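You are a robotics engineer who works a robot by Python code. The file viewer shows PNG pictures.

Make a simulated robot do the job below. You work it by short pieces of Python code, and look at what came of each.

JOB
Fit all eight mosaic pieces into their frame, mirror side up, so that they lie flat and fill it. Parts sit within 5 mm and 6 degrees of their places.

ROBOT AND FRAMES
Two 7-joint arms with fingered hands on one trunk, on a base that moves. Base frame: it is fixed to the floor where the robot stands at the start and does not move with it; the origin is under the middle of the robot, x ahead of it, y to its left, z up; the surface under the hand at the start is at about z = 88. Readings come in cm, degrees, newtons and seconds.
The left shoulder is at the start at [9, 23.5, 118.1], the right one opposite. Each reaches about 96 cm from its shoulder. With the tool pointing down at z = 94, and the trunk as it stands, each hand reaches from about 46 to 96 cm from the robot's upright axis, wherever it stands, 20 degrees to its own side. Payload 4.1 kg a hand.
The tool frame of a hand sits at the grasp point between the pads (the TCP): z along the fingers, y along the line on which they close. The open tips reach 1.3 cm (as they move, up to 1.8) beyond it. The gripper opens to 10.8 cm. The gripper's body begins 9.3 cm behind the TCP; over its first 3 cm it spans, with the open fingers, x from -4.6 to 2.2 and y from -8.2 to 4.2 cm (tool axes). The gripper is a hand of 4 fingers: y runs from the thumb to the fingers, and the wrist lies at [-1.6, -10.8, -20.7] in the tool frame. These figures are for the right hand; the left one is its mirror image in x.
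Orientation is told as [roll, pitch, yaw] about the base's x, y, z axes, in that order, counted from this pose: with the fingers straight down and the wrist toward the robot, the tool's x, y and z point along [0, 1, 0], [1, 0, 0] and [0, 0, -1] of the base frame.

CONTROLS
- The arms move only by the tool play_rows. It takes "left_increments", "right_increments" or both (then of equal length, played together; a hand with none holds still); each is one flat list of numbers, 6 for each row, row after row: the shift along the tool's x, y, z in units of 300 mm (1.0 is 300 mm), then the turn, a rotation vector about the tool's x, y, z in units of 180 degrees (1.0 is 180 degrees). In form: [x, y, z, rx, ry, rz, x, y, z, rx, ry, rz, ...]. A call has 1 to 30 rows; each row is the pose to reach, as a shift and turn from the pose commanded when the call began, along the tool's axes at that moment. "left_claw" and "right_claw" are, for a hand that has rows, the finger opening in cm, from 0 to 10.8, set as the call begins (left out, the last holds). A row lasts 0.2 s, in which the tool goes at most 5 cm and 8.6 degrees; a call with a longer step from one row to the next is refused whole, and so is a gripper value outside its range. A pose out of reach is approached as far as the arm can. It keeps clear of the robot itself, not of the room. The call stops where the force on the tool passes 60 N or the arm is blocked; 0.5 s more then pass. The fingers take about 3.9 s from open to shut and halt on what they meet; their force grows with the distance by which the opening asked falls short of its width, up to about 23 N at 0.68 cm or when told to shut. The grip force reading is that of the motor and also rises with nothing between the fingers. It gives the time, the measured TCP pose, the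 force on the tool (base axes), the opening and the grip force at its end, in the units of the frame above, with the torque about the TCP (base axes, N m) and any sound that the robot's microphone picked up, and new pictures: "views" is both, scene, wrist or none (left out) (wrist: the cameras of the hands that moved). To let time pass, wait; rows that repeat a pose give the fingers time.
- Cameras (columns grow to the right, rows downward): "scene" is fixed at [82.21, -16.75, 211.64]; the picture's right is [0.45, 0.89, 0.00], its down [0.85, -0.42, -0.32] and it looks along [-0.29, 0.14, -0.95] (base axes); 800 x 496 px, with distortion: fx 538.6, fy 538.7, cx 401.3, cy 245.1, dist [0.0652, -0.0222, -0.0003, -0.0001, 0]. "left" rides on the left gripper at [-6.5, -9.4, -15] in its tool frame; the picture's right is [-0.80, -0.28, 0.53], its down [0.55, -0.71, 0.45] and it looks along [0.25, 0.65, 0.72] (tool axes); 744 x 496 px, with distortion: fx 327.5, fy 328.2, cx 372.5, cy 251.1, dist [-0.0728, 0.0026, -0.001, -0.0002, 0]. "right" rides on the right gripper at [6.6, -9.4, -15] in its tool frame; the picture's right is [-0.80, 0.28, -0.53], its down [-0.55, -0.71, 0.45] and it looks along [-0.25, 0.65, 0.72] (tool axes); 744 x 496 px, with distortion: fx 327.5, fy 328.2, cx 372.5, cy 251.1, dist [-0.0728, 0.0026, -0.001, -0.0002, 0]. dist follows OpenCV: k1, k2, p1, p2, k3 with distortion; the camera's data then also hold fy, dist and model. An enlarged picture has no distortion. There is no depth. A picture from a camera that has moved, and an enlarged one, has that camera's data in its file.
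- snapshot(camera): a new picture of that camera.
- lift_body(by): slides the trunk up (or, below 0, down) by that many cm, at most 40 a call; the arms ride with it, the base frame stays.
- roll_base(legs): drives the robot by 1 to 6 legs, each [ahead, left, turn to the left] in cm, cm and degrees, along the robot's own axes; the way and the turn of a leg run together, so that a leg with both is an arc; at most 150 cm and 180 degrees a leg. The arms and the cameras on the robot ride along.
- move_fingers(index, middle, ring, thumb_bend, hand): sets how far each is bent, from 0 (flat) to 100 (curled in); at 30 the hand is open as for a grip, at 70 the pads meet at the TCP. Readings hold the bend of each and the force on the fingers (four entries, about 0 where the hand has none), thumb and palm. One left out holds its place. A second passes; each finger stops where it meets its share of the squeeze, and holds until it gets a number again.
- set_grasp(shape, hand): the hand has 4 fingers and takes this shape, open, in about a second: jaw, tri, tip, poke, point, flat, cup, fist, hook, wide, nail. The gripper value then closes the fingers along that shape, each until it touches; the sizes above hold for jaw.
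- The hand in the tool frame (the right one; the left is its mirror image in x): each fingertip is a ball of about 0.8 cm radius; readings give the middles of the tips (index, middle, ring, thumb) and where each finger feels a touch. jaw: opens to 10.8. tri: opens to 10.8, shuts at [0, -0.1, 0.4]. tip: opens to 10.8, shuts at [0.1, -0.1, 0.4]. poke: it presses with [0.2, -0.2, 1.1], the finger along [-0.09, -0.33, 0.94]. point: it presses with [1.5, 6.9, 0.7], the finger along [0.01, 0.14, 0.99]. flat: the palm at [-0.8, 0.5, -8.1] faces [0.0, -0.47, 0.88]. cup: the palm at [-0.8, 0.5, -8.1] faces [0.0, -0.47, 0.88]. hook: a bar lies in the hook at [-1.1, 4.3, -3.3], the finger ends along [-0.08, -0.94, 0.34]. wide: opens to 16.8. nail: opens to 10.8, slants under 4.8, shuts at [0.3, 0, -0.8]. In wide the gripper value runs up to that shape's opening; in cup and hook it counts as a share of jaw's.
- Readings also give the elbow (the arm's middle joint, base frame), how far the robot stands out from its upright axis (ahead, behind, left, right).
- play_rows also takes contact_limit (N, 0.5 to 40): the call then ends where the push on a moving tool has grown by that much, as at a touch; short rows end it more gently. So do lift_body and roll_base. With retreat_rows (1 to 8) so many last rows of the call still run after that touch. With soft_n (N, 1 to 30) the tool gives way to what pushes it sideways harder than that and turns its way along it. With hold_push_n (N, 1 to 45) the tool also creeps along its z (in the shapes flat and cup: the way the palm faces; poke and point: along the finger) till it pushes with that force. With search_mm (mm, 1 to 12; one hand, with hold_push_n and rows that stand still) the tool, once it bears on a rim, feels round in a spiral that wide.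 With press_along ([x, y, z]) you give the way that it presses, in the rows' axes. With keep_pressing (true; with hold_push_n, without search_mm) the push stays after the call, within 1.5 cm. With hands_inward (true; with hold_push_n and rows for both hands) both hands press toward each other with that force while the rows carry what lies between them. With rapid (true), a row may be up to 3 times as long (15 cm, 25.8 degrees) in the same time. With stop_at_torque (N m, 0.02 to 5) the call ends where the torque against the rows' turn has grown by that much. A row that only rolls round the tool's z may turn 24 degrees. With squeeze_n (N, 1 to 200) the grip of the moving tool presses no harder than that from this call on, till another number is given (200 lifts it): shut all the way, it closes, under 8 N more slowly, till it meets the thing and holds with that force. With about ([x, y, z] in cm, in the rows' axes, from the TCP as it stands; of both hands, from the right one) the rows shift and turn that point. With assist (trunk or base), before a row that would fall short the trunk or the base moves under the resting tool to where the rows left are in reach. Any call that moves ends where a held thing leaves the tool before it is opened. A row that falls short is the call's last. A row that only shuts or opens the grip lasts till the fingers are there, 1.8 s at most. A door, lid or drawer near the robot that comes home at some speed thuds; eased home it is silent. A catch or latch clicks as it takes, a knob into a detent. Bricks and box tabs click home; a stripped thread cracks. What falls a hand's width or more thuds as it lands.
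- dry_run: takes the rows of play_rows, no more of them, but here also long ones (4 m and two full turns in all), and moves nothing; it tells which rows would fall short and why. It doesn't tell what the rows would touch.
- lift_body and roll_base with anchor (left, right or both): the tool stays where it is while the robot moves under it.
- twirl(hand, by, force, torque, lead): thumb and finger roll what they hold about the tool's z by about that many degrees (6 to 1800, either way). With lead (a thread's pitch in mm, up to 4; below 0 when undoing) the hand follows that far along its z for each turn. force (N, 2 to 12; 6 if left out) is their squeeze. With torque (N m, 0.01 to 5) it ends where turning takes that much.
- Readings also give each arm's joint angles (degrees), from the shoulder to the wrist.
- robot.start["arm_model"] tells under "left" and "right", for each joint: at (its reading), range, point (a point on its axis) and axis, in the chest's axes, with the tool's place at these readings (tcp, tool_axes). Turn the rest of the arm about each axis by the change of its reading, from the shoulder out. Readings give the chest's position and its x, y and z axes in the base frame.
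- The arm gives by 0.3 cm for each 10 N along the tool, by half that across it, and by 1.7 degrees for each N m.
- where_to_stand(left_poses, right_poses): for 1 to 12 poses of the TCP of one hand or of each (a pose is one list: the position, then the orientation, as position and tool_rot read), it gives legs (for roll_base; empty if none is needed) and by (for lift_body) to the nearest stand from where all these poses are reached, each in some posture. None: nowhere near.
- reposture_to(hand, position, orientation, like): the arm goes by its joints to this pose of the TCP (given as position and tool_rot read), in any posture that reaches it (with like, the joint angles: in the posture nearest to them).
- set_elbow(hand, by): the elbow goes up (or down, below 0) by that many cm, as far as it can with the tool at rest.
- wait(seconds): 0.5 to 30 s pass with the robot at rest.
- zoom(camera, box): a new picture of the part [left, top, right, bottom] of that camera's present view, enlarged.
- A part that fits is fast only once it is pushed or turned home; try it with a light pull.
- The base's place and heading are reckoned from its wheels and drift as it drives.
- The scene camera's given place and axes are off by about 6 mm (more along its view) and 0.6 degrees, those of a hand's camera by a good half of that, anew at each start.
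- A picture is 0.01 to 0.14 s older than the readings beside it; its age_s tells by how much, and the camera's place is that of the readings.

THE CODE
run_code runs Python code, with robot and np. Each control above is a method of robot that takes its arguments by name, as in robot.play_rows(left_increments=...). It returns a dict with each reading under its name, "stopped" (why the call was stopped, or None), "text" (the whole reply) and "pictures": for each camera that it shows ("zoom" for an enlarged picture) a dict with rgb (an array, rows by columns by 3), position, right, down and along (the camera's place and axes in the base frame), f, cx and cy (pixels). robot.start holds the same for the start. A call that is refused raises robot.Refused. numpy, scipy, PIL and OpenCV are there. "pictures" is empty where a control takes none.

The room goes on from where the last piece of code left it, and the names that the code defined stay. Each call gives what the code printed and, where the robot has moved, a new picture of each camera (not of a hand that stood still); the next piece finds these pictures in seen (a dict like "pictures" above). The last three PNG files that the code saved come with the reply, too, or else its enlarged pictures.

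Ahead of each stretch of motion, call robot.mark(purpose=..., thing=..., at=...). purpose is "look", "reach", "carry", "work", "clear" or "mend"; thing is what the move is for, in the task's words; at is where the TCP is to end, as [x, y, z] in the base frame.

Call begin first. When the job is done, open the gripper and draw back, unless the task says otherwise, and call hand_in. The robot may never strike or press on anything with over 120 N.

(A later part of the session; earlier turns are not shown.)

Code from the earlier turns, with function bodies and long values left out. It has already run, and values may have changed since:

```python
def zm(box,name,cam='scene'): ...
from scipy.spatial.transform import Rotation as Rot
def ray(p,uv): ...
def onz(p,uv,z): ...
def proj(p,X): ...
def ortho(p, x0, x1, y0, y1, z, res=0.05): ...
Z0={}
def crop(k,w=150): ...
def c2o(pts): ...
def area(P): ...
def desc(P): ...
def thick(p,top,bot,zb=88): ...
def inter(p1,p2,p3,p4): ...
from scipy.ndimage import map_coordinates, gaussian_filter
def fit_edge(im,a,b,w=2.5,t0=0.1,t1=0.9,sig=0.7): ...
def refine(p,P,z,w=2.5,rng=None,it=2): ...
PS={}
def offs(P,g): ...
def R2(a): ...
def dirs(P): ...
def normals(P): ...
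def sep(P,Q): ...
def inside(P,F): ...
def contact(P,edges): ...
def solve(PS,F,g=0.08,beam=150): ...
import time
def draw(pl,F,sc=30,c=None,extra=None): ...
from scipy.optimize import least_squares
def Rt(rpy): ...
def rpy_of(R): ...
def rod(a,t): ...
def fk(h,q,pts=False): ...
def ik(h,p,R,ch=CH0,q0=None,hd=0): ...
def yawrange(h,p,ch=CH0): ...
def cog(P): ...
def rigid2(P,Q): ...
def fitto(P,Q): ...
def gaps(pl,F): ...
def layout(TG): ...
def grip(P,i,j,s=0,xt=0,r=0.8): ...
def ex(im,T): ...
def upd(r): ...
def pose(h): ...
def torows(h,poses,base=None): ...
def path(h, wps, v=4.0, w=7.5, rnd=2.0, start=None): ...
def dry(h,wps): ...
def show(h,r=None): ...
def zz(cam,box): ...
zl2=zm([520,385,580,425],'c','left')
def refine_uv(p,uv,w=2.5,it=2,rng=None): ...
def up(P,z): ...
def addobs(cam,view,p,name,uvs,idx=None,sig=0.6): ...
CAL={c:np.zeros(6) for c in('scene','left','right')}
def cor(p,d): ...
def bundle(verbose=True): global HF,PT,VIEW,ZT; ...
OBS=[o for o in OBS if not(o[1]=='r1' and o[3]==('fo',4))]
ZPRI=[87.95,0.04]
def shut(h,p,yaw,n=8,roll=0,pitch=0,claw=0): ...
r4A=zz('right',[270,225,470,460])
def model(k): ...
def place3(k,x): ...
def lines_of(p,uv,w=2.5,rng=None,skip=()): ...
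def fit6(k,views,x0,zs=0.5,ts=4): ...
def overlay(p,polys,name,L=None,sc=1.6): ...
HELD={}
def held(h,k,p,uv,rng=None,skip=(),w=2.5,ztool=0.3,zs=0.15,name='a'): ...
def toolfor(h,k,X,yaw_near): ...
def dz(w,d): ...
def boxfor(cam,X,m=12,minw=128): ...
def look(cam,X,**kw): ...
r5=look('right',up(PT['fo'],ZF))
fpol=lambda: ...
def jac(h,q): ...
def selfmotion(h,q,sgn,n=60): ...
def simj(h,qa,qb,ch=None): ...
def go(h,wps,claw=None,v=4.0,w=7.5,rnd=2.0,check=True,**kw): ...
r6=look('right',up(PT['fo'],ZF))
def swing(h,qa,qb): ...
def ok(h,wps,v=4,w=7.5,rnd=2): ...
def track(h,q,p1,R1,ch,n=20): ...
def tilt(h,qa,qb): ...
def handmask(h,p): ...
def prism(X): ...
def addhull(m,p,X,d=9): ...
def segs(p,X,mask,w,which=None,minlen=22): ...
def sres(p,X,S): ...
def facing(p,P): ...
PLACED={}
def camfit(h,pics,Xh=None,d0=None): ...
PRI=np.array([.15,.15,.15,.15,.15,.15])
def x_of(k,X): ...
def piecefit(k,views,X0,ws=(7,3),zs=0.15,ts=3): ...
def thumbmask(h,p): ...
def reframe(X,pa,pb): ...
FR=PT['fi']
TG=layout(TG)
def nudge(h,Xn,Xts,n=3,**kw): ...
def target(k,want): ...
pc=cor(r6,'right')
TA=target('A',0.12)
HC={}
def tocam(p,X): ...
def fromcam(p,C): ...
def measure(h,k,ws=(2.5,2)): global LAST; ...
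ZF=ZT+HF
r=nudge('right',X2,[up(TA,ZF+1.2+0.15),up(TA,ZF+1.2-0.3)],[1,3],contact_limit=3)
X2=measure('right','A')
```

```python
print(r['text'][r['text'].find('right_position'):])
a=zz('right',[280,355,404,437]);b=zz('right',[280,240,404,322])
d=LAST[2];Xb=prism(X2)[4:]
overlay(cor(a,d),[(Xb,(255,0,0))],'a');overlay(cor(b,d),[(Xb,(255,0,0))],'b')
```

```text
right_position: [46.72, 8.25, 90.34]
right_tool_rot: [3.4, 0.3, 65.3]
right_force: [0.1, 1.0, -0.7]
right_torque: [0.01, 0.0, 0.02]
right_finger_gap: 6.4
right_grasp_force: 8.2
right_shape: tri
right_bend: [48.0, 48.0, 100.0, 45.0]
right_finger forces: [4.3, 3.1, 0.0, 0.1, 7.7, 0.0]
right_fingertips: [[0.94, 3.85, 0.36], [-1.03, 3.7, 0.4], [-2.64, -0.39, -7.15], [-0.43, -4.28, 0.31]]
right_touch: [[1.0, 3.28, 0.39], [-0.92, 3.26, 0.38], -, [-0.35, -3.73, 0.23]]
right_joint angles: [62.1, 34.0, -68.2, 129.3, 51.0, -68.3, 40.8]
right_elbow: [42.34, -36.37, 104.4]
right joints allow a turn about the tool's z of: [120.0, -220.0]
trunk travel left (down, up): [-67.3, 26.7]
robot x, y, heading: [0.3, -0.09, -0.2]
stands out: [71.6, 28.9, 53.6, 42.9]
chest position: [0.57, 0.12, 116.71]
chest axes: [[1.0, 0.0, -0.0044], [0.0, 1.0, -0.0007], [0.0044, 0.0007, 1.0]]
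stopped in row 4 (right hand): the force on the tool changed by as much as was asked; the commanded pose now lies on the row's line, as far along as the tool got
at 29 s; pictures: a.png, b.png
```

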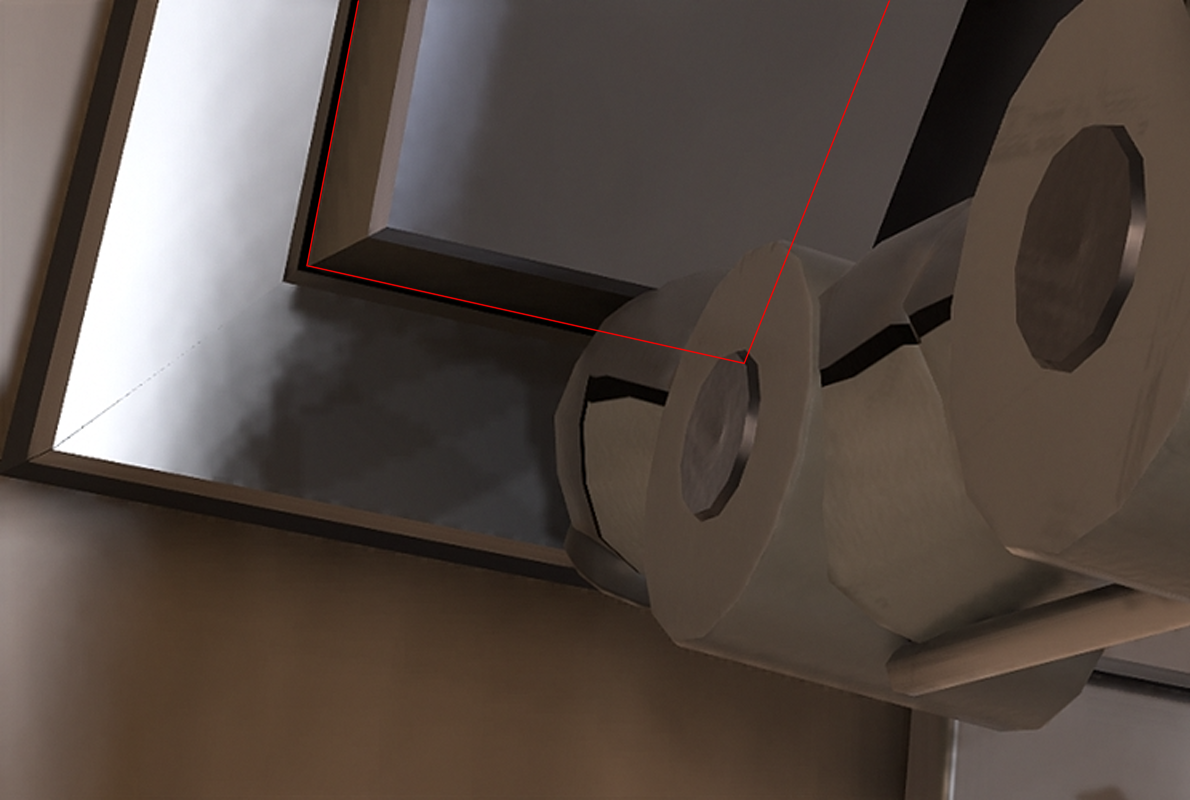

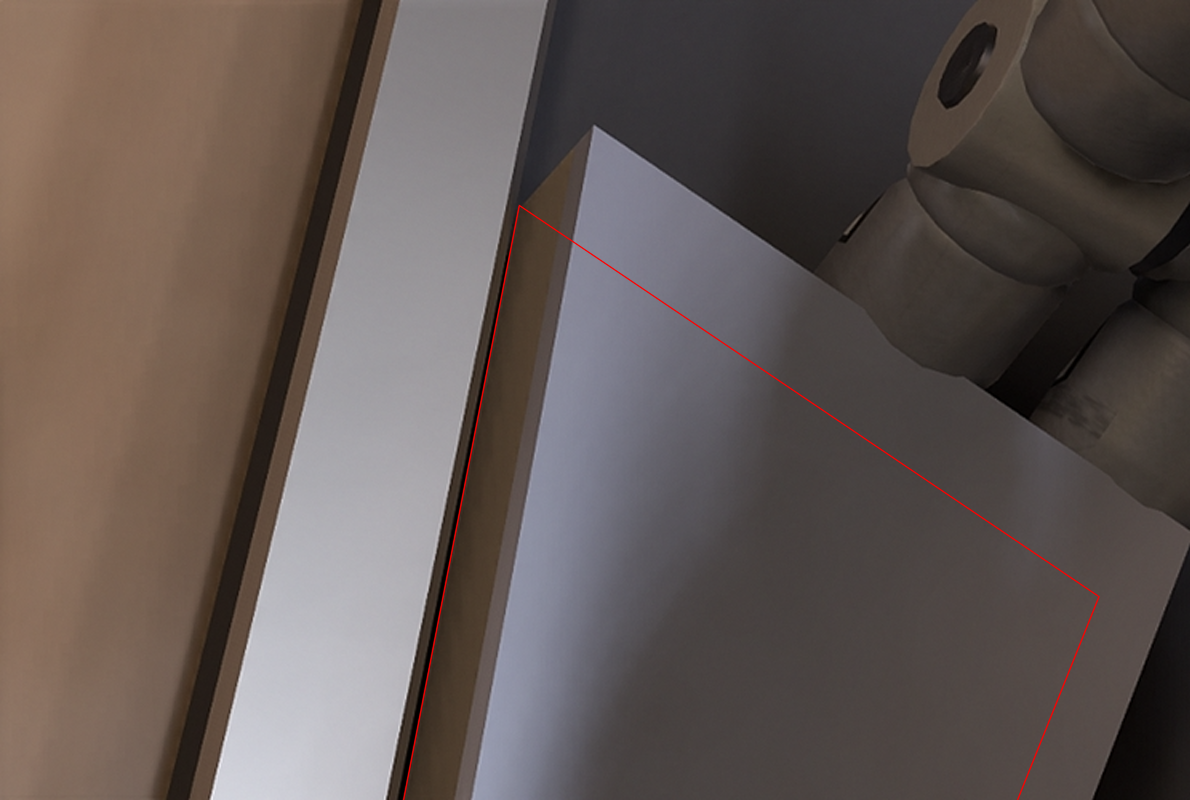

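```python
def wallray(p,uv,i):
    F=PT['fi'];n=-normals(F)[i];d=ray(p,uv)[0];o=np.array(p['position'])
    X=onz(p,uv,ZT+HF)[0];return (X[:2]-F[i])@n,(d[:2]@n)/(-d[2])
def profile(p,i,t0,t1,rng=(-0.3,0.9)):
    F=PT['fi'];n=-normals(F)[i];s=np.arange(*rng,0.01);t=np.linspace(t0,t1,60);Q=F[i]+t[:,None,None]*(F[(i+1)%5]-F[i])+s[None,:,None]*n
    uv=proj(p,up(Q.reshape(-1,2),ZT+HF));v=np.array([map_coordinates(p['rgb'][:,:,c].astype(float),[uv[:,1],uv[:,0]],order=1).reshape(len(t),-1).mean(0) for c in range(3)])
    g=np.linalg.norm(np.gradient(gaussian_filter(v,(0,0.8)),axis=1),axis=0);pk=[j for j in range(1,len(s)-1) if g[j]>g[j-1] and g[j]>=g[j+1] and g[j]>1.0]
    m=Q[30,30];o=p['position'];print('wall',i,'slope',round(((m-o[:2])@n)/(o[2]-ZT-HF),3),[(round(float(s[j]),2),round(float(g[j]),1)) for j in pk])
profile(cor(a,d),3,0.9,0.98,(-0.3,0.3));profile(cor(a,d),4,0.03,0.2,(-0.3,0.3));profile(cor(b,d),3,0.45,0.54,(-0.3,0.5))
profile(cor(zl2,'left'),2,0.02,0.1);profile(cor(zl2,'left'),1,0.8,0.97)
for i in range(5): profile(cor(Z0['fr'],'scene'),i,0.2,0.8)
profile(cor(r6,'right'),2,0.2,0.8,(-0.3,1.6));profile(cor(r6,'right'),1,0.4,0.9,(-0.3,1.2))
```

```text
wall 3 slope 0.31 [(-0.24, 1.1), (-0.17, 1.1), (-0.1, 1.3), (-0.01, 66.0), (0.06, 25.9), (0.11, 22.4), (0.15, 2.0), (0.24, 2.3)]
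wall 4 slope 0.229 [(-0.25, 1.1), (-0.21, 1.5), (-0.02, 3.5), (0.06, 15.1), (0.09, 7.1), (0.13, 2.2), (0.24, 1.1)]
wall 3 slope 0.31 [(-0.27, 1.4), (-0.21, 1.3), (-0.15, 1.4), (-0.09, 1.4), (-0.03, 2.2), (0.01, 32.6), (0.04, 1.9), (0.07, 5.8), (0.22, 1.7), (0.27, 1.5), (0.45, 1.2)]
wall 2 slope -0.11 [(0.02, 1.9), (0.06, 85.4), (0.17, 6.9), (0.22, 1.6)]
wall 1 slope -0.08 [(-0.05, 87.9), (0.06, 16.5), (0.1, 2.1)]
wall 0 slope 0.274 [(-0.07, 1.8), (0.0, 59.6), (0.07, 6.9)]
wall 1 slope 0.25 [(-0.08, 4.3), (0.0, 57.3), (0.06, 3.2)]
wall 2 slope -0.259 [(-0.07, 6.0), (0.0, 38.3), (0.06, 7.1), (0.13, 10.6), (0.22, 4.2)]
wall 3 slope -0.347 [(-0.09, 5.0), (-0.01, 41.1), (0.06, 7.1), (0.12, 18.5), (0.26, 4.7)]
wall 4 slope 0.111 [(-0.07, 4.2), (0.0, 60.7), (0.07, 7.1)]
wall 2 slope -1.878 [(-0.22, 4.5), (-0.09, 29.1), (0.23, 34.0), (0.37, 4.2), (0.95, 4.8)]
wall 1 slope -0.623 [(0.01, 2.6), (0.09, 2.8), (0.17, 14.8), (0.25, 2.4), (0.32, 1.2), (0.41, 6.3)]
at 29 s; pictures: none, as the robot has not moved
```

```python
TA=target('A',0.17)
r=nudge('right',X2,[up(TA,ZF+1.2-0.03),up(TA,ZF+1.2-0.33)],[1,3],contact_limit=3);show('right')
X2=measure('right','A')
```

```text
target shift [0.01 0.   0.  ] res [ 0. -0. -0.  0.]
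t 29.8 stopped stopped in row 4 (right hand): the force on the tool changed by as much as was asked; the commanded pose now lies on the row's line, as far along as the tool got
   position [46.85, 8.18, 90.45]
   tool_rot [3.1, -0.2, 65.4]
   force [-0.1, 0.1, -1.0]
   finger_gap 6.4
   grasp_force 8.6
   finger forces [4.3, 3.0, 0.0, 0.0, 8.1, 0.0]
   fingertips [[0.94, 3.85, 0.36], [-1.03, 3.7, 0.4], [-2.64, -0.39, -7.15], [-0.43, -4.28, 0.31]]
   joint angles [62.0, 34.1, -68.2, 129.3, 50.3, -68.3, 40.7]
   right_touch: [[1.06, 3.31, 0.37], [-0.89, 3.19, 0.38], -, [-0.41, -3.79, 0.43]]
piece A [ 46.16   8.47  90.    -0.01  -0.17 -28.03] sd [0.03 0.02 0.05 0.34 0.37 0.16] edges [[0, 1, 2, 3]] res [ 0.  -0.1 -0.1 -0.   0.  -0.1 -0.1 -0. ]
slip [0.04 0.03 0.04]
cam [ 0.02 -0.15 -0.01  0.03  0.   -0.  ] n 18 res [-0.   0.   0.   0.1 -0.1  0.1 -0.4 -1.1  0.5  0.  -0.1  0.1  0.  -0.   0.  -0.5  0.2 -0.2]
x [ 46.14   8.6   90.09   0.01  -0.17 -28.02] target [ 46.04   8.69 -28.13]
{('A', 3, 'fr'): [0.27, 0.28], ('A', 0, 'fr'): [0.09, 0.1]}
at 30 s; pictures: scene, a.png, b.png
```

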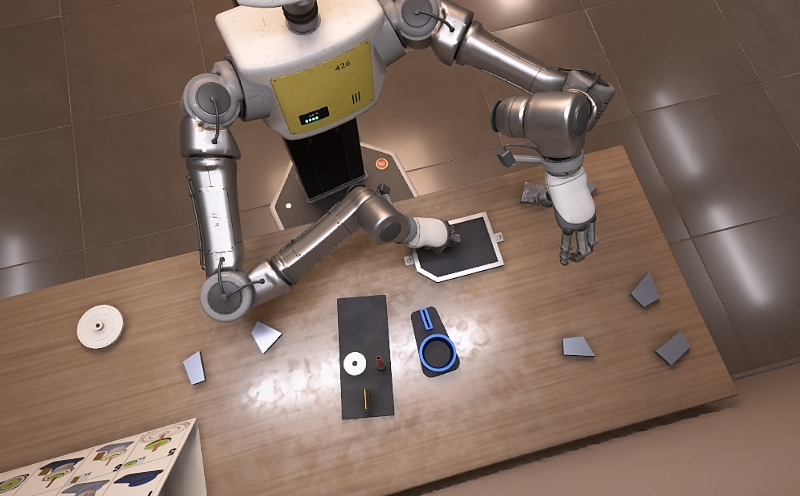

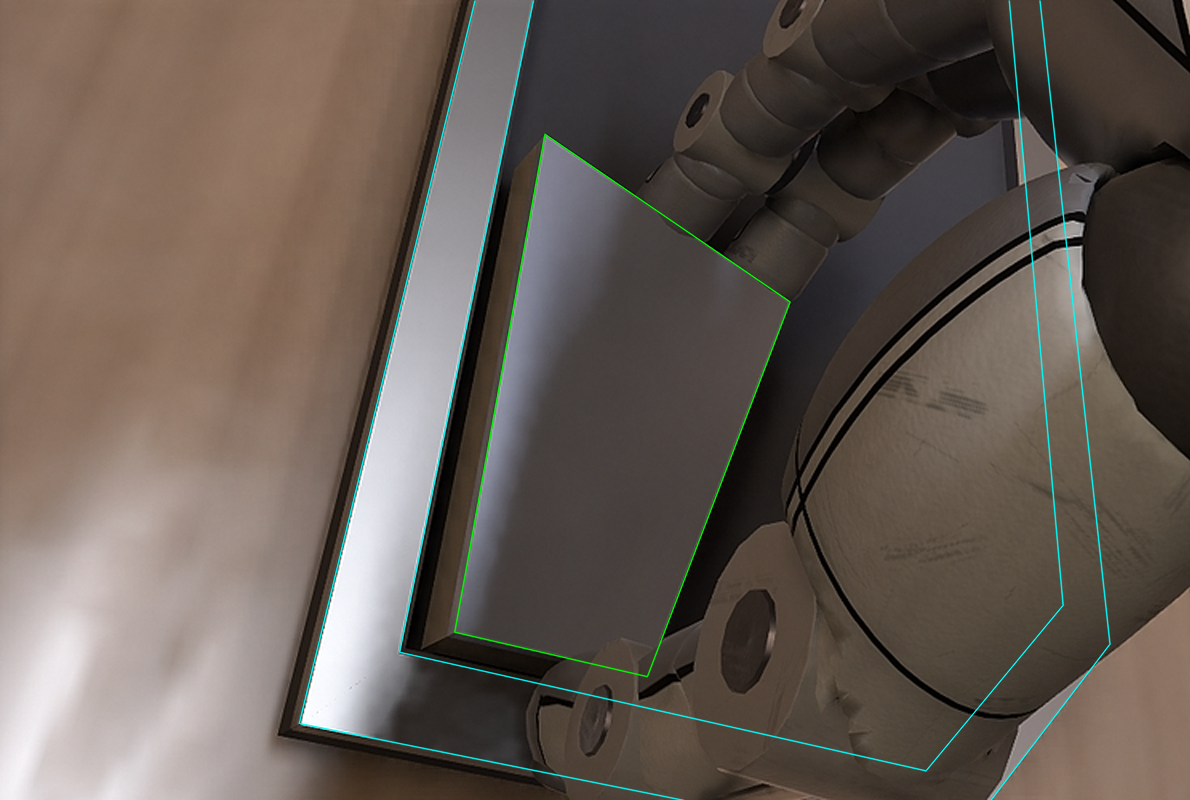

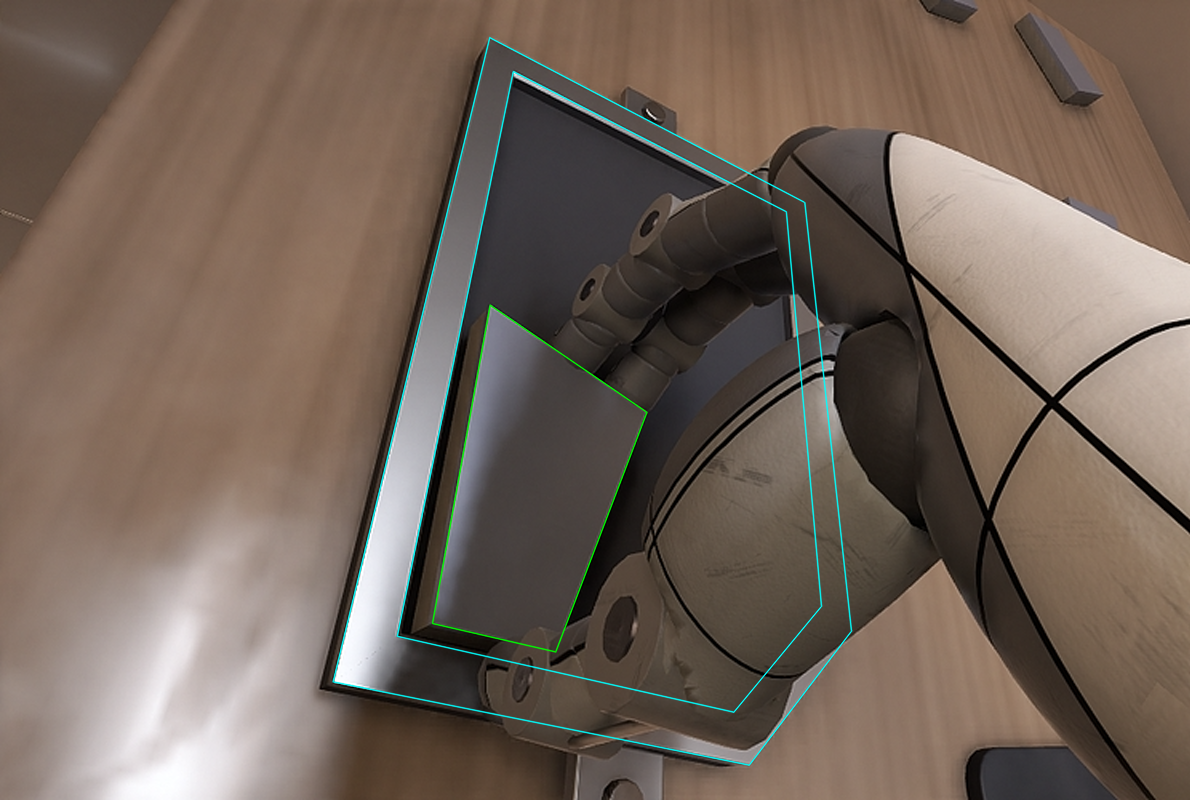

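```python
TA=target('A',0.2)
r=nudge('right',X2,up(TA,ZF+1.2+0.06),2);show('right')
X2=measure('right','A')
gp=np.concatenate([v for kk,v in gaps({'A':X2[:,:2]},PT['fi']).items()])
if gp.min()>0.1:
    r=upd(robot.play_rows(right_increments=[0.0]*6,right_claw=8.0));show('right')
    p=look('right',prism(X2),m=28);overlay(cor(p,'right'),[(up(TA,ZF+0.7),(0,255,0))]+fpol(),'c')
```

```text
target shift [0.04 0.03 0.  ] res [ 0. -0. -0.  0.]
t 30.4 stopped None
   position [46.8, 8.25, 90.39]
   tool_rot [3.1, -0.1, 64.8]
   force [-0.5, -0.7, -0.6]
   finger_gap 6.4
   grasp_force 8.4
   finger forces [4.1, 3.1, 0.0, 0.1, 7.5, 0.0]
   fingertips [[0.94, 3.85, 0.36], [-1.03, 3.7, 0.4], [-2.64, -0.39, -7.15], [-0.43, -4.28, 0.31]]
   joint angles [61.9, 33.8, -68.3, 129.4, 49.9, -68.8, 41.5]
   right_touch: [[0.96, 3.31, 0.36], [-0.85, 3.19, 0.35], -, [-0.35, -3.67, 0.36]]
piece A [ 45.91   8.83  90.1   -0.05  -0.16 -28.54] sd [0.03 0.01 0.04 0.34 0.37 0.16] edges [[0, 1, 2, 3]] res [ 0.1 -0.1 -0.1 -0.   0.  -0.1 -0.1 -0. ]
slip [0.04 0.03 0.04]
cam [ 0.15  0.03  0.01 -0.12  0.02 -0.13] n 20 res [-0.2  0.   0.   0.1 -0.5  0.1  0.7  0.9 -0.3  0.2 -0.3 -0.4  0.2  0.4 -2.1 -2.3 -0.2  0.4  0.3  0.4]
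x [ 46.07   8.75  90.15  -0.22  -0.24 -28.52] target [ 46.04   8.69 -28.13]
{('A', 3, 'fr'): [0.2, 0.15], ('A', 0, 'fr'): [0.24, 0.22]}
t 31.9 stopped None
   position [46.81, 8.25, 90.42]
   tool_rot [3.0, -0.2, 64.8]
   force [0.2, -1.2, -0.3]
   finger_gap 7.95
   grasp_force 0.1
   finger forces [0.0, 0.0, 0.0, 0.0, 0.0, 0.1]
   fingertips [[0.92, 4.68, 0.42], [-0.89, 4.71, 0.4], [-2.69, -0.82, -6.13], [-0.55, -4.82, 0.32]]
   joint angles [61.9, 33.8, -68.3, 129.4, 49.9, -68.7, 41.4]
at 32 s; pictures: scene, right, a.png, b.png, c.png
```

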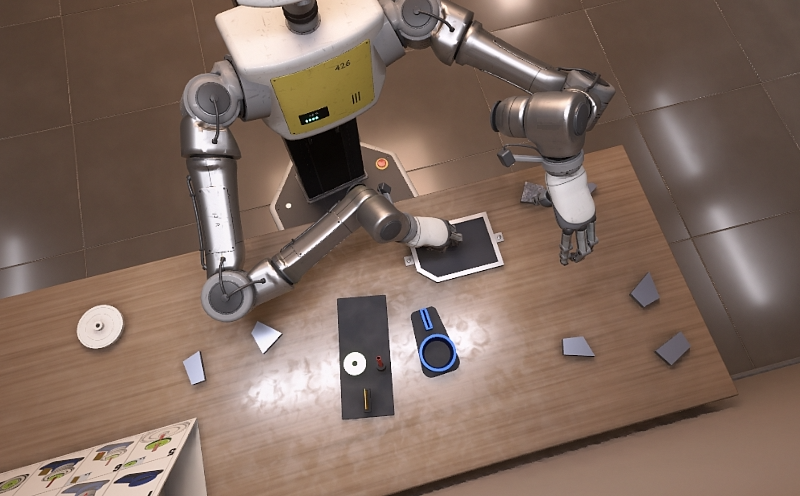

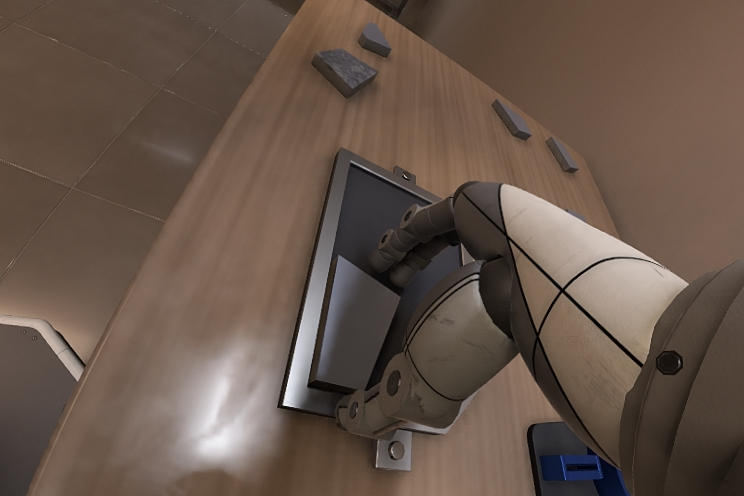

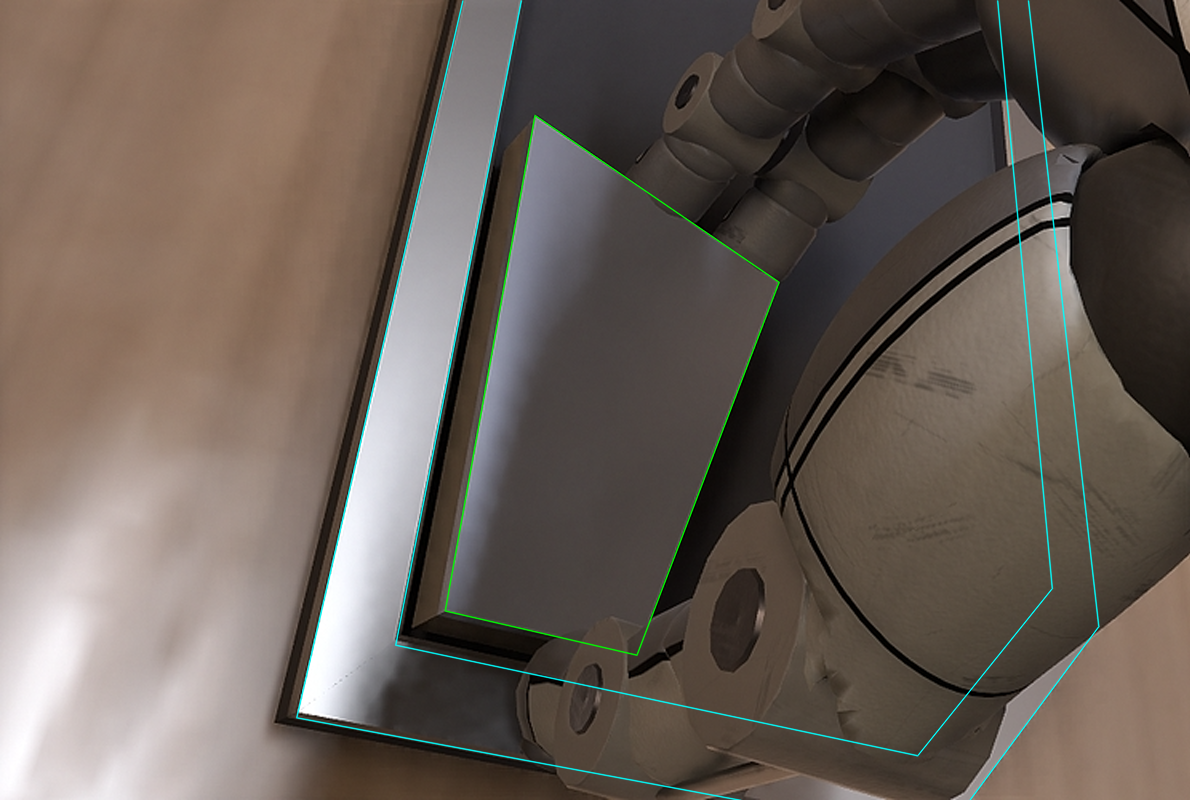

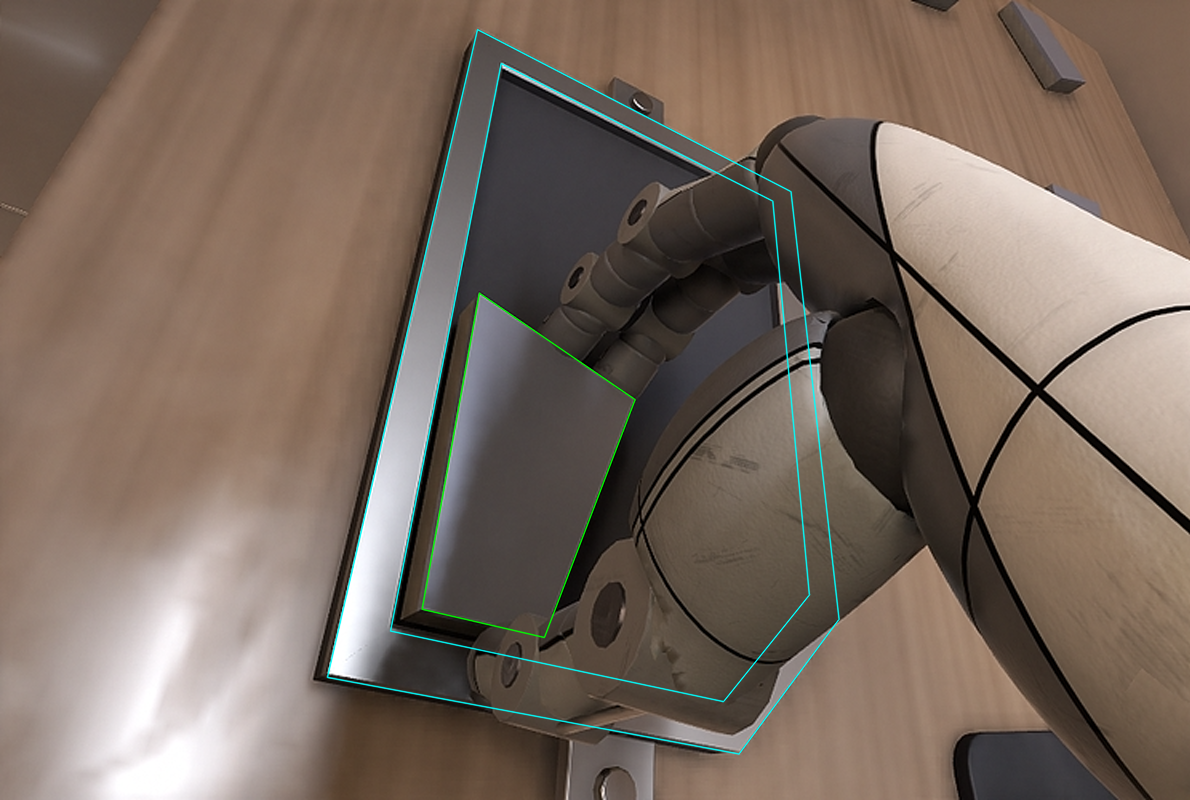

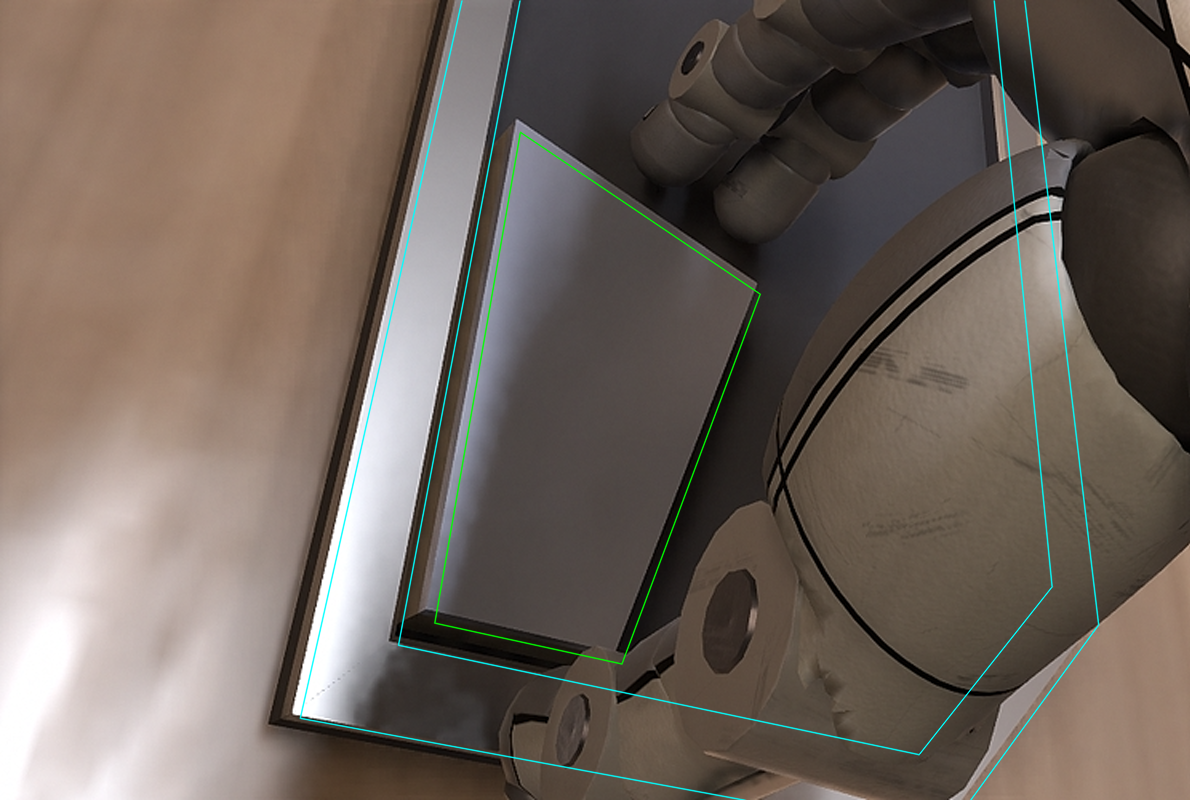

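```python
from scipy.optimize import minimize
def tensor(p):
    im=np.sqrt(p['rgb'].astype(np.float32)+8)*16
    gx=gaussian_filter(im,(0.9,0.9,0),order=(0,1,0));gy=gaussian_filter(im,(0.9,0.9,0),order=(1,0,0))
    return (gx*gx).sum(2),(gx*gy).sum(2),(gy*gy).sum(2)
def samples(p,X,mask,which=None,step=7):
    H,W=mask.shape;uv=proj(p,X);n=len(X);P=[];N=[]
    for i in (range(n) if which is None else which):
        d=uv[(i+1)%n]-uv[i];L=np.linalg.norm(d);t=np.linspace(0.03,0.97,int(min(L,3000)/step)+2)
        Q=X[i]+t[:,None]*(X[(i+1)%n]-X[i]);q=proj(p,Q).round().astype(int)
        v=(q[:,0]>8)&(q[:,0]<W-8)&(q[:,1]>8)&(q[:,1]<H-8);v[v]=mask[q[v,1],q[v,0]]==0
        P.append(Q[v]);N.append(np.tile([-d[1]/L,d[0]/L],(v.sum(),1)))
    return (np.vstack(P),np.vstack(N)) if P else (np.zeros((0,3)),np.zeros((0,2)))
def escore(T,uv,N):
    a,b,c=[map_coordinates(t,[uv[:,1],uv[:,0]],order=1) for t in T]
    g=np.sqrt(np.maximum(0,a*N[:,0]**2+2*b*N[:,0]*N[:,1]+c*N[:,1]**2));return (g/(g+6)).sum()
def search(fn,x0,sig,n=500,its=7,seed=0):
    rg=np.random.default_rng(seed);x0=np.array(x0,float);sig=np.array(sig,float);X=x0+rg.normal(size=(3*n,len(x0)))*sig;X[0]=x0;S=np.array([fn(x) for x in X])
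    for it in range(its):
        o=np.argsort(-S)[:max(4,30>>it//2)];E=X[o];Xn=E[rg.integers(len(E),size=n//2)]+rg.normal(size=(n//2,len(x0)))*sig*0.3*0.7**it+0.5*(E[rg.integers(len(E),size=n//2)]-E[rg.integers(len(E),size=n//2)])*rg.integers(2,size=(n//2,1))
        X=np.vstack([E,Xn]);S=np.r_[S[o],[fn(x) for x in Xn]]
    return X[S.argmax()]
def statics(pc,m):
    Xi,Xo=up(PT['fi'],ZF),up(PT['fo'],ZF);Xc=up(offs(PT['fi'],-0.097),ZF-0.11);m2=m
    for X in PLACED.values(): m2=addhull(m2,pc,np.vstack([X,X-[0,0,0.7]]),2)
    return [(Xi,m2,None),(Xc,m2,None),(Xo,m2,None)]+[(X,m,None) for X in PLACED.values()]
def camfit(h,pics,Xh=None):
    masks=[handmask(h,p) if Xh is None else addhull(handmask(h,p),cor(p,h),Xh,3) for p in pics];D=[]
    for p,m in zip(pics,masks):
        pc=cor(p,h);S=[samples(pc,*s) for s in statics(pc,m)];D.append((p,tensor(p),np.vstack([s[0] for s in S]),np.vstack([s[1] for s in S])))
    d=search(lambda x:sum(escore(T,proj(cor(p,x),P),N) for p,T,P,N in D),CAL[h],PRI*0.7)
    for w_ in(2,1.6):
        items=[(p,X,segs(cor(p,d),X,mm,w_,wh)) for p,m in zip(pics,masks) for X,mm,wh in statics(cor(p,d),m)]
        f=lambda x:np.concatenate([sres(cor(p,x),X,S)/0.5 for p,X,S in items]+[(x-CAL[h])/PRI])
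        r=least_squares(f,d,loss='cauchy',f_scale=1.5);d=r.x
    print('cam',(d-CAL[h]),'n',len(r.fun)-6,'res med/max',np.median(np.abs(r.fun[:-6]*0.5)).round(2),np.abs(r.fun[:-6]*0.5).max().round(1));return d
def coarse(k,views,X0,sig,bottom=False):
    x0=x_of(k,X0);D=[];R0_=Rot.from_rotvec(np.radians([x0[3],x0[4],0])).as_matrix()@rod([0,0,1],np.radians(x0[5]));X0=place3(k,x0)
    for p,m in views:
        fc=np.where(facing(p,X0))[0];S=[samples(p,X0,m,step=4),samples(p,X0-0.2*R0_[:,2],m,fc,step=8)]+([samples(p,X0-1.2*R0_[:,2],m,fc,step=8)] if bottom else [])
        D.append((p,tensor(p),(np.vstack([s[0] for s in S])-x0[:3])@R0_,np.vstack([s[1] for s in S])))
    def fn(x):
        R=Rot.from_rotvec(np.radians([x[3],x[4],0])).as_matrix()@rod([0,0,1],np.radians(x[5]));return sum(escore(T,proj(p,P@R.T+x[:3]),N) for p,T,P,N in D)
    return place3(k,search(fn,x0,sig,n=1000,its=9))
def report(k,X2):
    pl={kk:v[:,:2] for kk,v in PLACED.items()};pl[k]=X2[:,:2]
    print('x',x_of(k,X2),'nominal',x_of(k,up(TG[k],0))[[0,1,5]]);print({f'{kk[0]}{kk[1]}-{kk[2]}':v.round(2).tolist() for kk,v in gaps(pl,PT['fi']).items() if k in kk})
def lying(h,k,X0):
    PLACED.pop(k,None);X0=up(X0[:,:2],ZF+0.7)
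    p1=look(h,prism(X0),m=28);p2=look(h,up(PT['fo'],ZF),m=6);d=camfit(h,[p1,p2],np.vstack([X0,X0-[0,0,0.5]]));pc=cor(p1,d);V=[(pc,thumbmask(h,p1))]
    X=coarse(k,V,X0,[.12,.12,.03,.5,.5,1.5]);X=piecefit(k,V,X,ws=(2.5,2),zs=0.2,ts=4);report(k,X)
    overlay(pc,[(X,(0,255,0))]+fpol()+[(v,(255,0,255)) for v in PLACED.values()],'c');return X
t=time.time();XA=lying('right','A',X2);print(time.time()-t)
```

```text
cam [ 0.11  0.07  0.02 -0.01  0.01  0.04] n 32 res med/max 0.17 2.2
piece A [ 46.04   8.79  89.77   0.04  -0.02 -28.47] sd [0.03 0.02 0.06 0.42 0.42 0.18] edges [[0, 1, 2, 3]] res [-0.   0.   0.1 -0.  -0.   0.1  0.   0.1]
x [ 46.04   8.79  89.77   0.04  -0.02 -28.47] nominal [ 46.04   8.69 -28.13]
{'A3-fr': [0.16, 0.11], 'A0-fr': [0.27, 0.25]}
8.30264949798584
at 32 s; pictures: c.png
```

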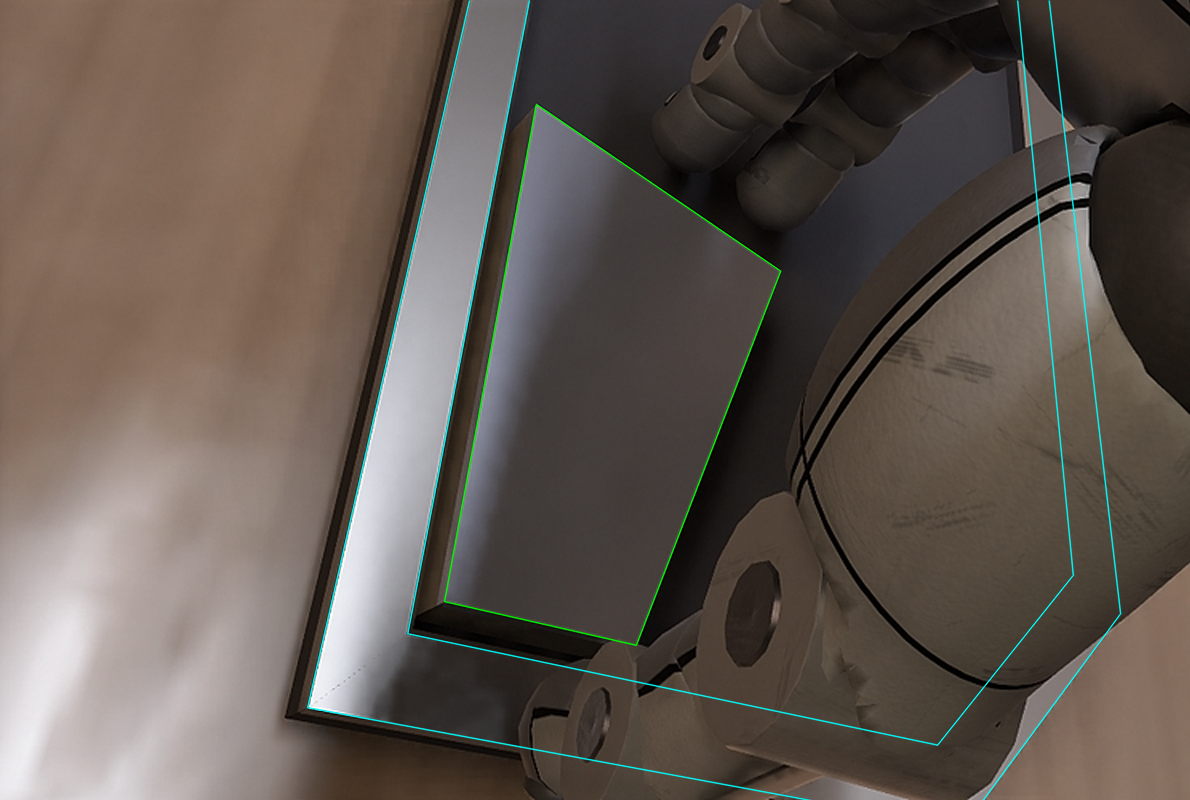

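```python
def rel(h,ds,**kw):
    P,R=pose(h);return upd(robot.play_rows(**{h+'_increments':torows(h,[(P+np.array(d),R) for d in ds])},**kw))
P,R=pose('right');u=-np.r_[R[:2,1],0];u/=np.linalg.norm(u)
robot.mark(purpose='work',thing='mosaic piece in the near right corner',at=[float(v) for v in P+0.9*u])
r=rel('right',[u*s for s in(0.35,0.65,0.82,0.97)],contact_limit=3);show('right')
XA=lying('right','A',XA+0.12*u)
```

```text
t 33.0 stopped None
   position [46.45, 7.53, 90.37]
   tool_rot [3.0, -0.2, 64.8]
   force [0.5, -0.4, 0.5]
   finger_gap 7.95
   grasp_force 0.0
   finger forces [0.3, 0.1, 0.0, 0.0, 0.1, 0.1]
   fingertips [[0.91, 4.81, 0.33], [-0.89, 4.71, 0.4], [-2.76, -0.72, -6.07], [-0.55, -4.82, 0.32]]
   joint angles [61.3, 35.0, -68.2, 130.8, 49.7, -68.8, 41.5]
   right_touch: [[0.99, 4.16, 0.41], -, -, -]
cam [ 0.11 -0.17  0.02 -0.03  0.02 -0.01] n 28 res med/max 0.14 2.4
piece A [ 46.02   8.72  89.8   -0.08  -0.02 -28.71] sd [0.04 0.02 0.06 0.39 0.4  0.17] edges [[0, 1, 2, 3]] res [-0.   0.   0.1 -0.  -0.   0.1  0.   0.1]
x [ 46.02   8.72  89.8   -0.08  -0.02 -28.71] nominal [ 46.04   8.69 -28.13]
{'A3-fr': [0.17, 0.09], 'A0-fr': [0.2, 0.18]}
at 33 s; pictures: scene, right, c.png
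```

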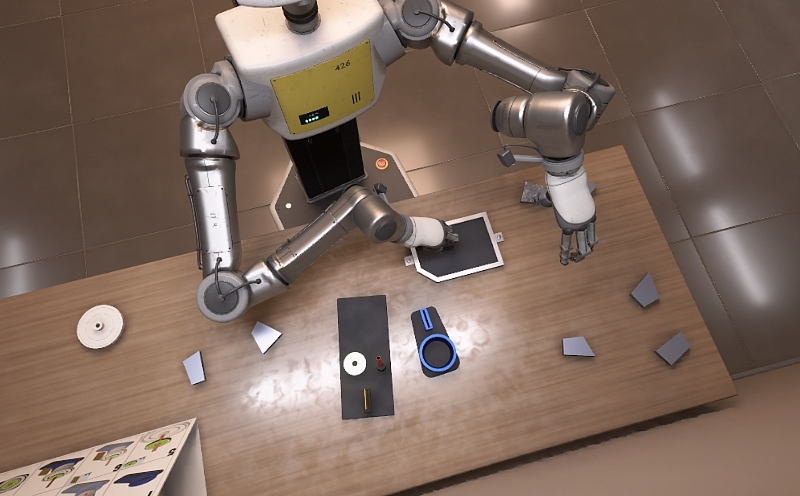

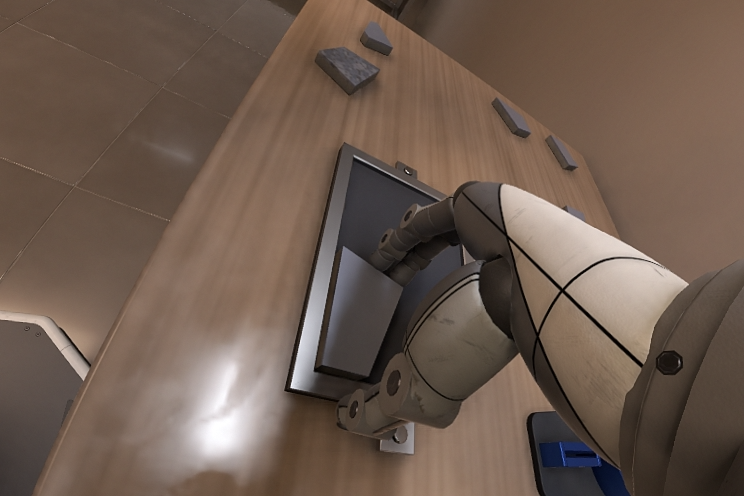

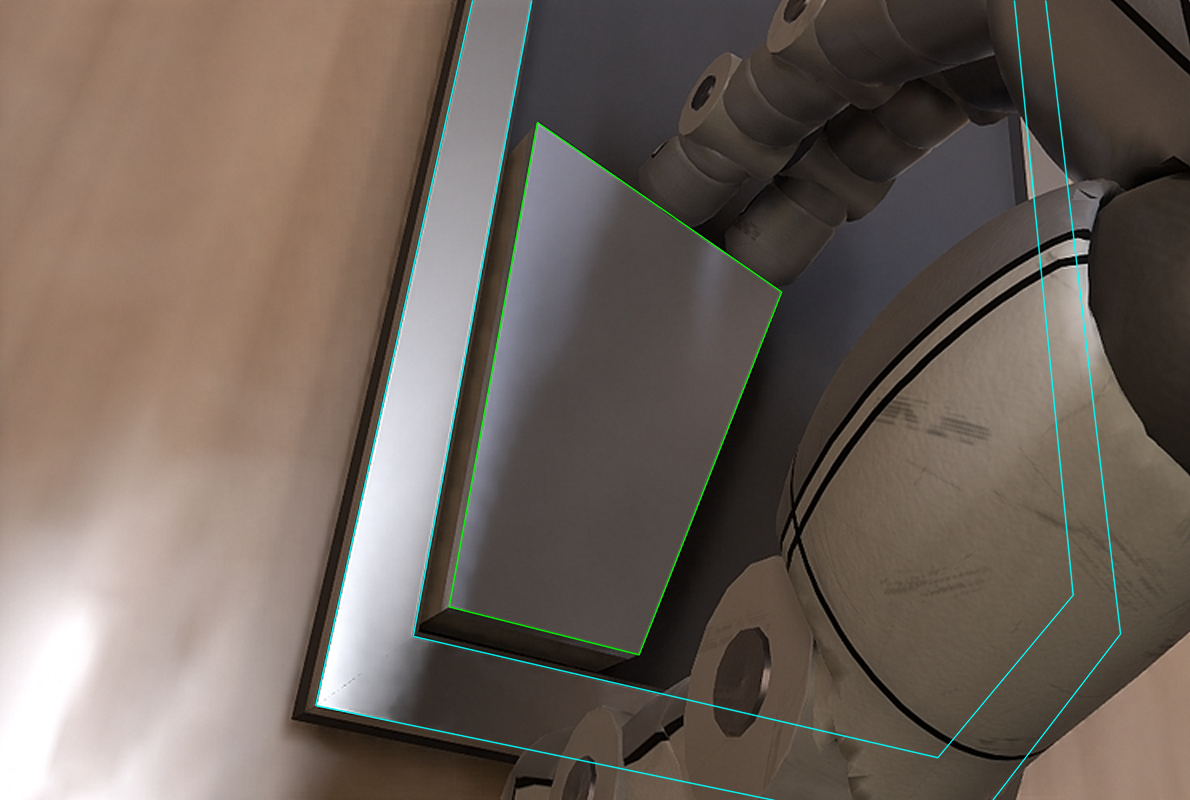

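```python
PLACED['A']=XA
def frameobs(h,view,p,d,sig=1.0):
    pc=cor(p,d);addobs(h,view,p,'fi',proj(pc,up(PT['fi'],ZF)),None,sig)
pv=look('right',up(PT['fo'],ZF),m=6);frameobs('right','r8',pv,camfit('right',[pv]))
PLACED.clear()
for v,p in(('r5',r5),('r6',r6)): frameobs('right',v,p,camfit('right',[p]))
P,R=pose('right')
robot.mark(purpose='clear',thing='mosaic piece in the near right corner',at=[float(v) for v in P+[0,0,9]])
r=rel('right',[0.1*u,-0.25*u+[0,0,0.3],-0.3*u+[0,0,1.0]])
r=upd(robot.lift_body(by=8));show('right')
TH=1.4
def bundle(verbose=True):
    global PT,ZT,VIEW,HF,ZF,FR
    names=sorted({o[3] for o in OBS});views=sorted({o[1] for o in OBS if o[0]!='scene'});cams=list(CAL)
    x0=[]
    for n in names:
        o=next(o for o in OBS if o[3]==n);x0+=list(onz(cor(o[2],o[0]),o[4],89.3)[0,:2])
    nv=len(views);x0=np.r_[np.concatenate(list(CAL.values())),np.zeros(6*nv),88,1.1,x0];i0=18+6*nv
    grp={}
    for o in OBS: grp.setdefault(id(o[2]),[]).append(o)
    G=[(cams.index(g[0][0]),views.index(g[0][1]) if g[0][0]!='scene' else -1,g[0][2],np.array([names.index(o[3]) for o in g]),np.array([o[4] for o in g]),np.array([o[5] for o in g])[:,None],g[0]) for g in grp.values()]
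    isf=np.array([n[0] in('fi','fo') for n in names])
    def f(x,det=False):
        X=np.c_[x[i0+2:].reshape(-1,2),x[i0]+np.where(isf,x[i0+1],TH)];r=[]
        for ci,vi,m,ix,uv,sg,o in G:
            d=x[6*ci:6*ci+6]+(x[18+6*vi:24+6*vi] if vi>=0 else 0);e=proj(cor(m,d),X[ix])-uv;r.append((e/sg).ravel())
            if det and np.abs(e/sg).max()>2.5: print('  resid',o[0],o[1],o[3][0],e.round(1).tolist())
        r+=[x[:6]/[.5,.5,.8,.5,.5,.5],x[6:12]/.3,x[12:18]/.3,(x[18:i0].reshape(-1,6)/[.07,.07,.07,.07,.07,.07]).ravel(),[(x[i0]-ZPRI[0])/ZPRI[1],(x[i0+1]-1.1)/0.02]]
        return np.concatenate(r)
    r=least_squares(f,x0,loss='soft_l1',f_scale=2);x=r.x;f(x,verbose)
    sd=np.sqrt(np.diag(np.linalg.inv(r.jac.T@r.jac)))
    for i,c in enumerate(cams):
        CAL[c]=x[6*i:6*i+6]
        if verbose:print(c,CAL[c],sd[6*i:6*i+6])
    VIEW={v:x[18+6*i:24+6*i] for i,v in enumerate(views)}
    ZT=x[i0];HF=x[i0+1];ZF=ZT+HF;print('table',ZT.round(3),sd[i0].round(3),'frame h',HF.round(3),'cost',round(r.cost,1))
    old=PT['fi'];PT={}
    for n,xy in zip(names,x[i0+2:].reshape(-1,2)): PT.setdefault(n[0],[]).append(xy)
    PT={k:np.array(v) for k,v in PT.items()};FR=PT['fi'];th,t=rigid2(old,FR)
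    for k in PS:
        if k in PT and len(PT[k])==len(PS[k]): PS[k]=PT[k]
    for k in PLACED: PLACED[k]=up(PLACED[k][:,:2]@R2(th).T+t,ZF+0.9)
PLACED['A']=XA;ZPRI=[87.97,0.04];bundle();TG=layout(TG);print(desc(FR),FR.mean(0));print(VIEW)
def scenecheck(ks=None,wide=True):
    p=look('scene',up(PT['fo'],ZF),m=3);pc=cor(p,'scene');m=np.zeros(p['rgb'].shape[:2],np.uint8)
    for k in (ks or list(PLACED)):
        X=up(PLACED[k][:,:2],ZF+0.9)
        if wide:X=coarse(k,[(pc,m)],X,[.04,.04,.001,.01,.01,.6])
        PLACED[k]=piecefit(k,[(pc,m)],X,ws=(1.6,),zs=0.002,ts=0.02)
    for k in (ks or list(PLACED)): report(k,PLACED[k])
    overlay(pc,[(v,(0,255,0)) for v in PLACED.values()],'c',sc=2);return p
s8=scenecheck()
```

```text
cam [ 0.11 -0.15  0.03  0.01  0.03  0.01] n 24 res med/max 0.04 1.8
cam [-0.05 -0.02 -0.05 -0.05 -0.07 -0.04] n 24 res med/max 0.13 2.2
cam [ 0.08 -0.06  0.19 -0.03 -0.06  0.02] n 24 res med/max 0.09 0.3
t 35.4 stopped None
   position [46.56, 7.77, 99.35]
   tool_rot [3.1, -0.1, 64.7]
   force [0.0, -0.3, -0.1]
   finger_gap 7.96
   grasp_force 0.0
   finger forces [0.1, 0.0, 0.0, 0.0, 0.0, 0.0]
   fingertips [[0.91, 4.81, 0.33], [-0.89, 4.71, 0.4], [-2.76, -0.72, -6.07], [-0.55, -4.82, 0.32]]
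   joint angles [62.6, 35.0, -67.5, 130.9, 51.2, -69.2, 41.9]
scene [ 0.06 -0.05  0.07 -0.02 -0.15  0.35] [0.27 0.3  0.21 0.14 0.13 0.1 ]
left [-0.07  0.2  -0.05 -0.14  0.01  0.14] [0.19 0.2  0.14 0.21 0.18 0.19]
right [-0.22 -0.54 -0.45 -0.03  0.05 -0.24] [0.08 0.1  0.09 0.08 0.08 0.09]
table 87.964 0.04 frame h 1.096 cost 19.6
gaps [0.129, 0.175] rms 0.023
len [ 4.54 14.98 11.93 18.21  8.7 ] ang [134.9 135.2  89.9  90.   90. ] dir [  33.4   78.2  168.3 -101.7  -11.7] area 211.78 [51.18 11.46]
{'l0': array([ 0.01, -0.02, -0.  ,  0.02,  0.02,  0.  ]), 'l1': array([-0.02,  0.03,  0.  , -0.02, -0.02,  0.01]), 'r0': array([-0.02, -0.01,  0.03,  0.02, -0.01, -0.08]), 'r1': array([-0.11,  0.01,  0.02, -0.02, -0.  ,  0.08]), 'r2': array([ 0.15, -0.03, -0.07,  0.01,  0.03, -0.01]), 'r5': array([-0.09,  0.03, -0.02, -0.01, -0.04, -0.01]), 'r6': array([ 0.01,  0.01,  0.04, -0.03, -0.  ,  0.01]), 'r8': array([ 0.07, -0.04, -0.03,  0.02,  0.04, -0.  ])}
piece A [ 45.94   8.49  89.96  -0.01  -0.02 -28.1 ] sd [0.02 0.01 0.   0.02 0.02 0.3 ] edges [[0, 1, 2]] res [-0.5 -0.2 -0.3  0.6  0.4 -1.6]
x [ 45.94   8.49  89.96  -0.01  -0.02 -28.1 ] nominal [ 46.05   8.56 -28.15]
{'A3-fr': [0.08, 0.08], 'A0-fr': [0.08, 0.08]}
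at 35 s; pictures: scene, right, left, c.png
```

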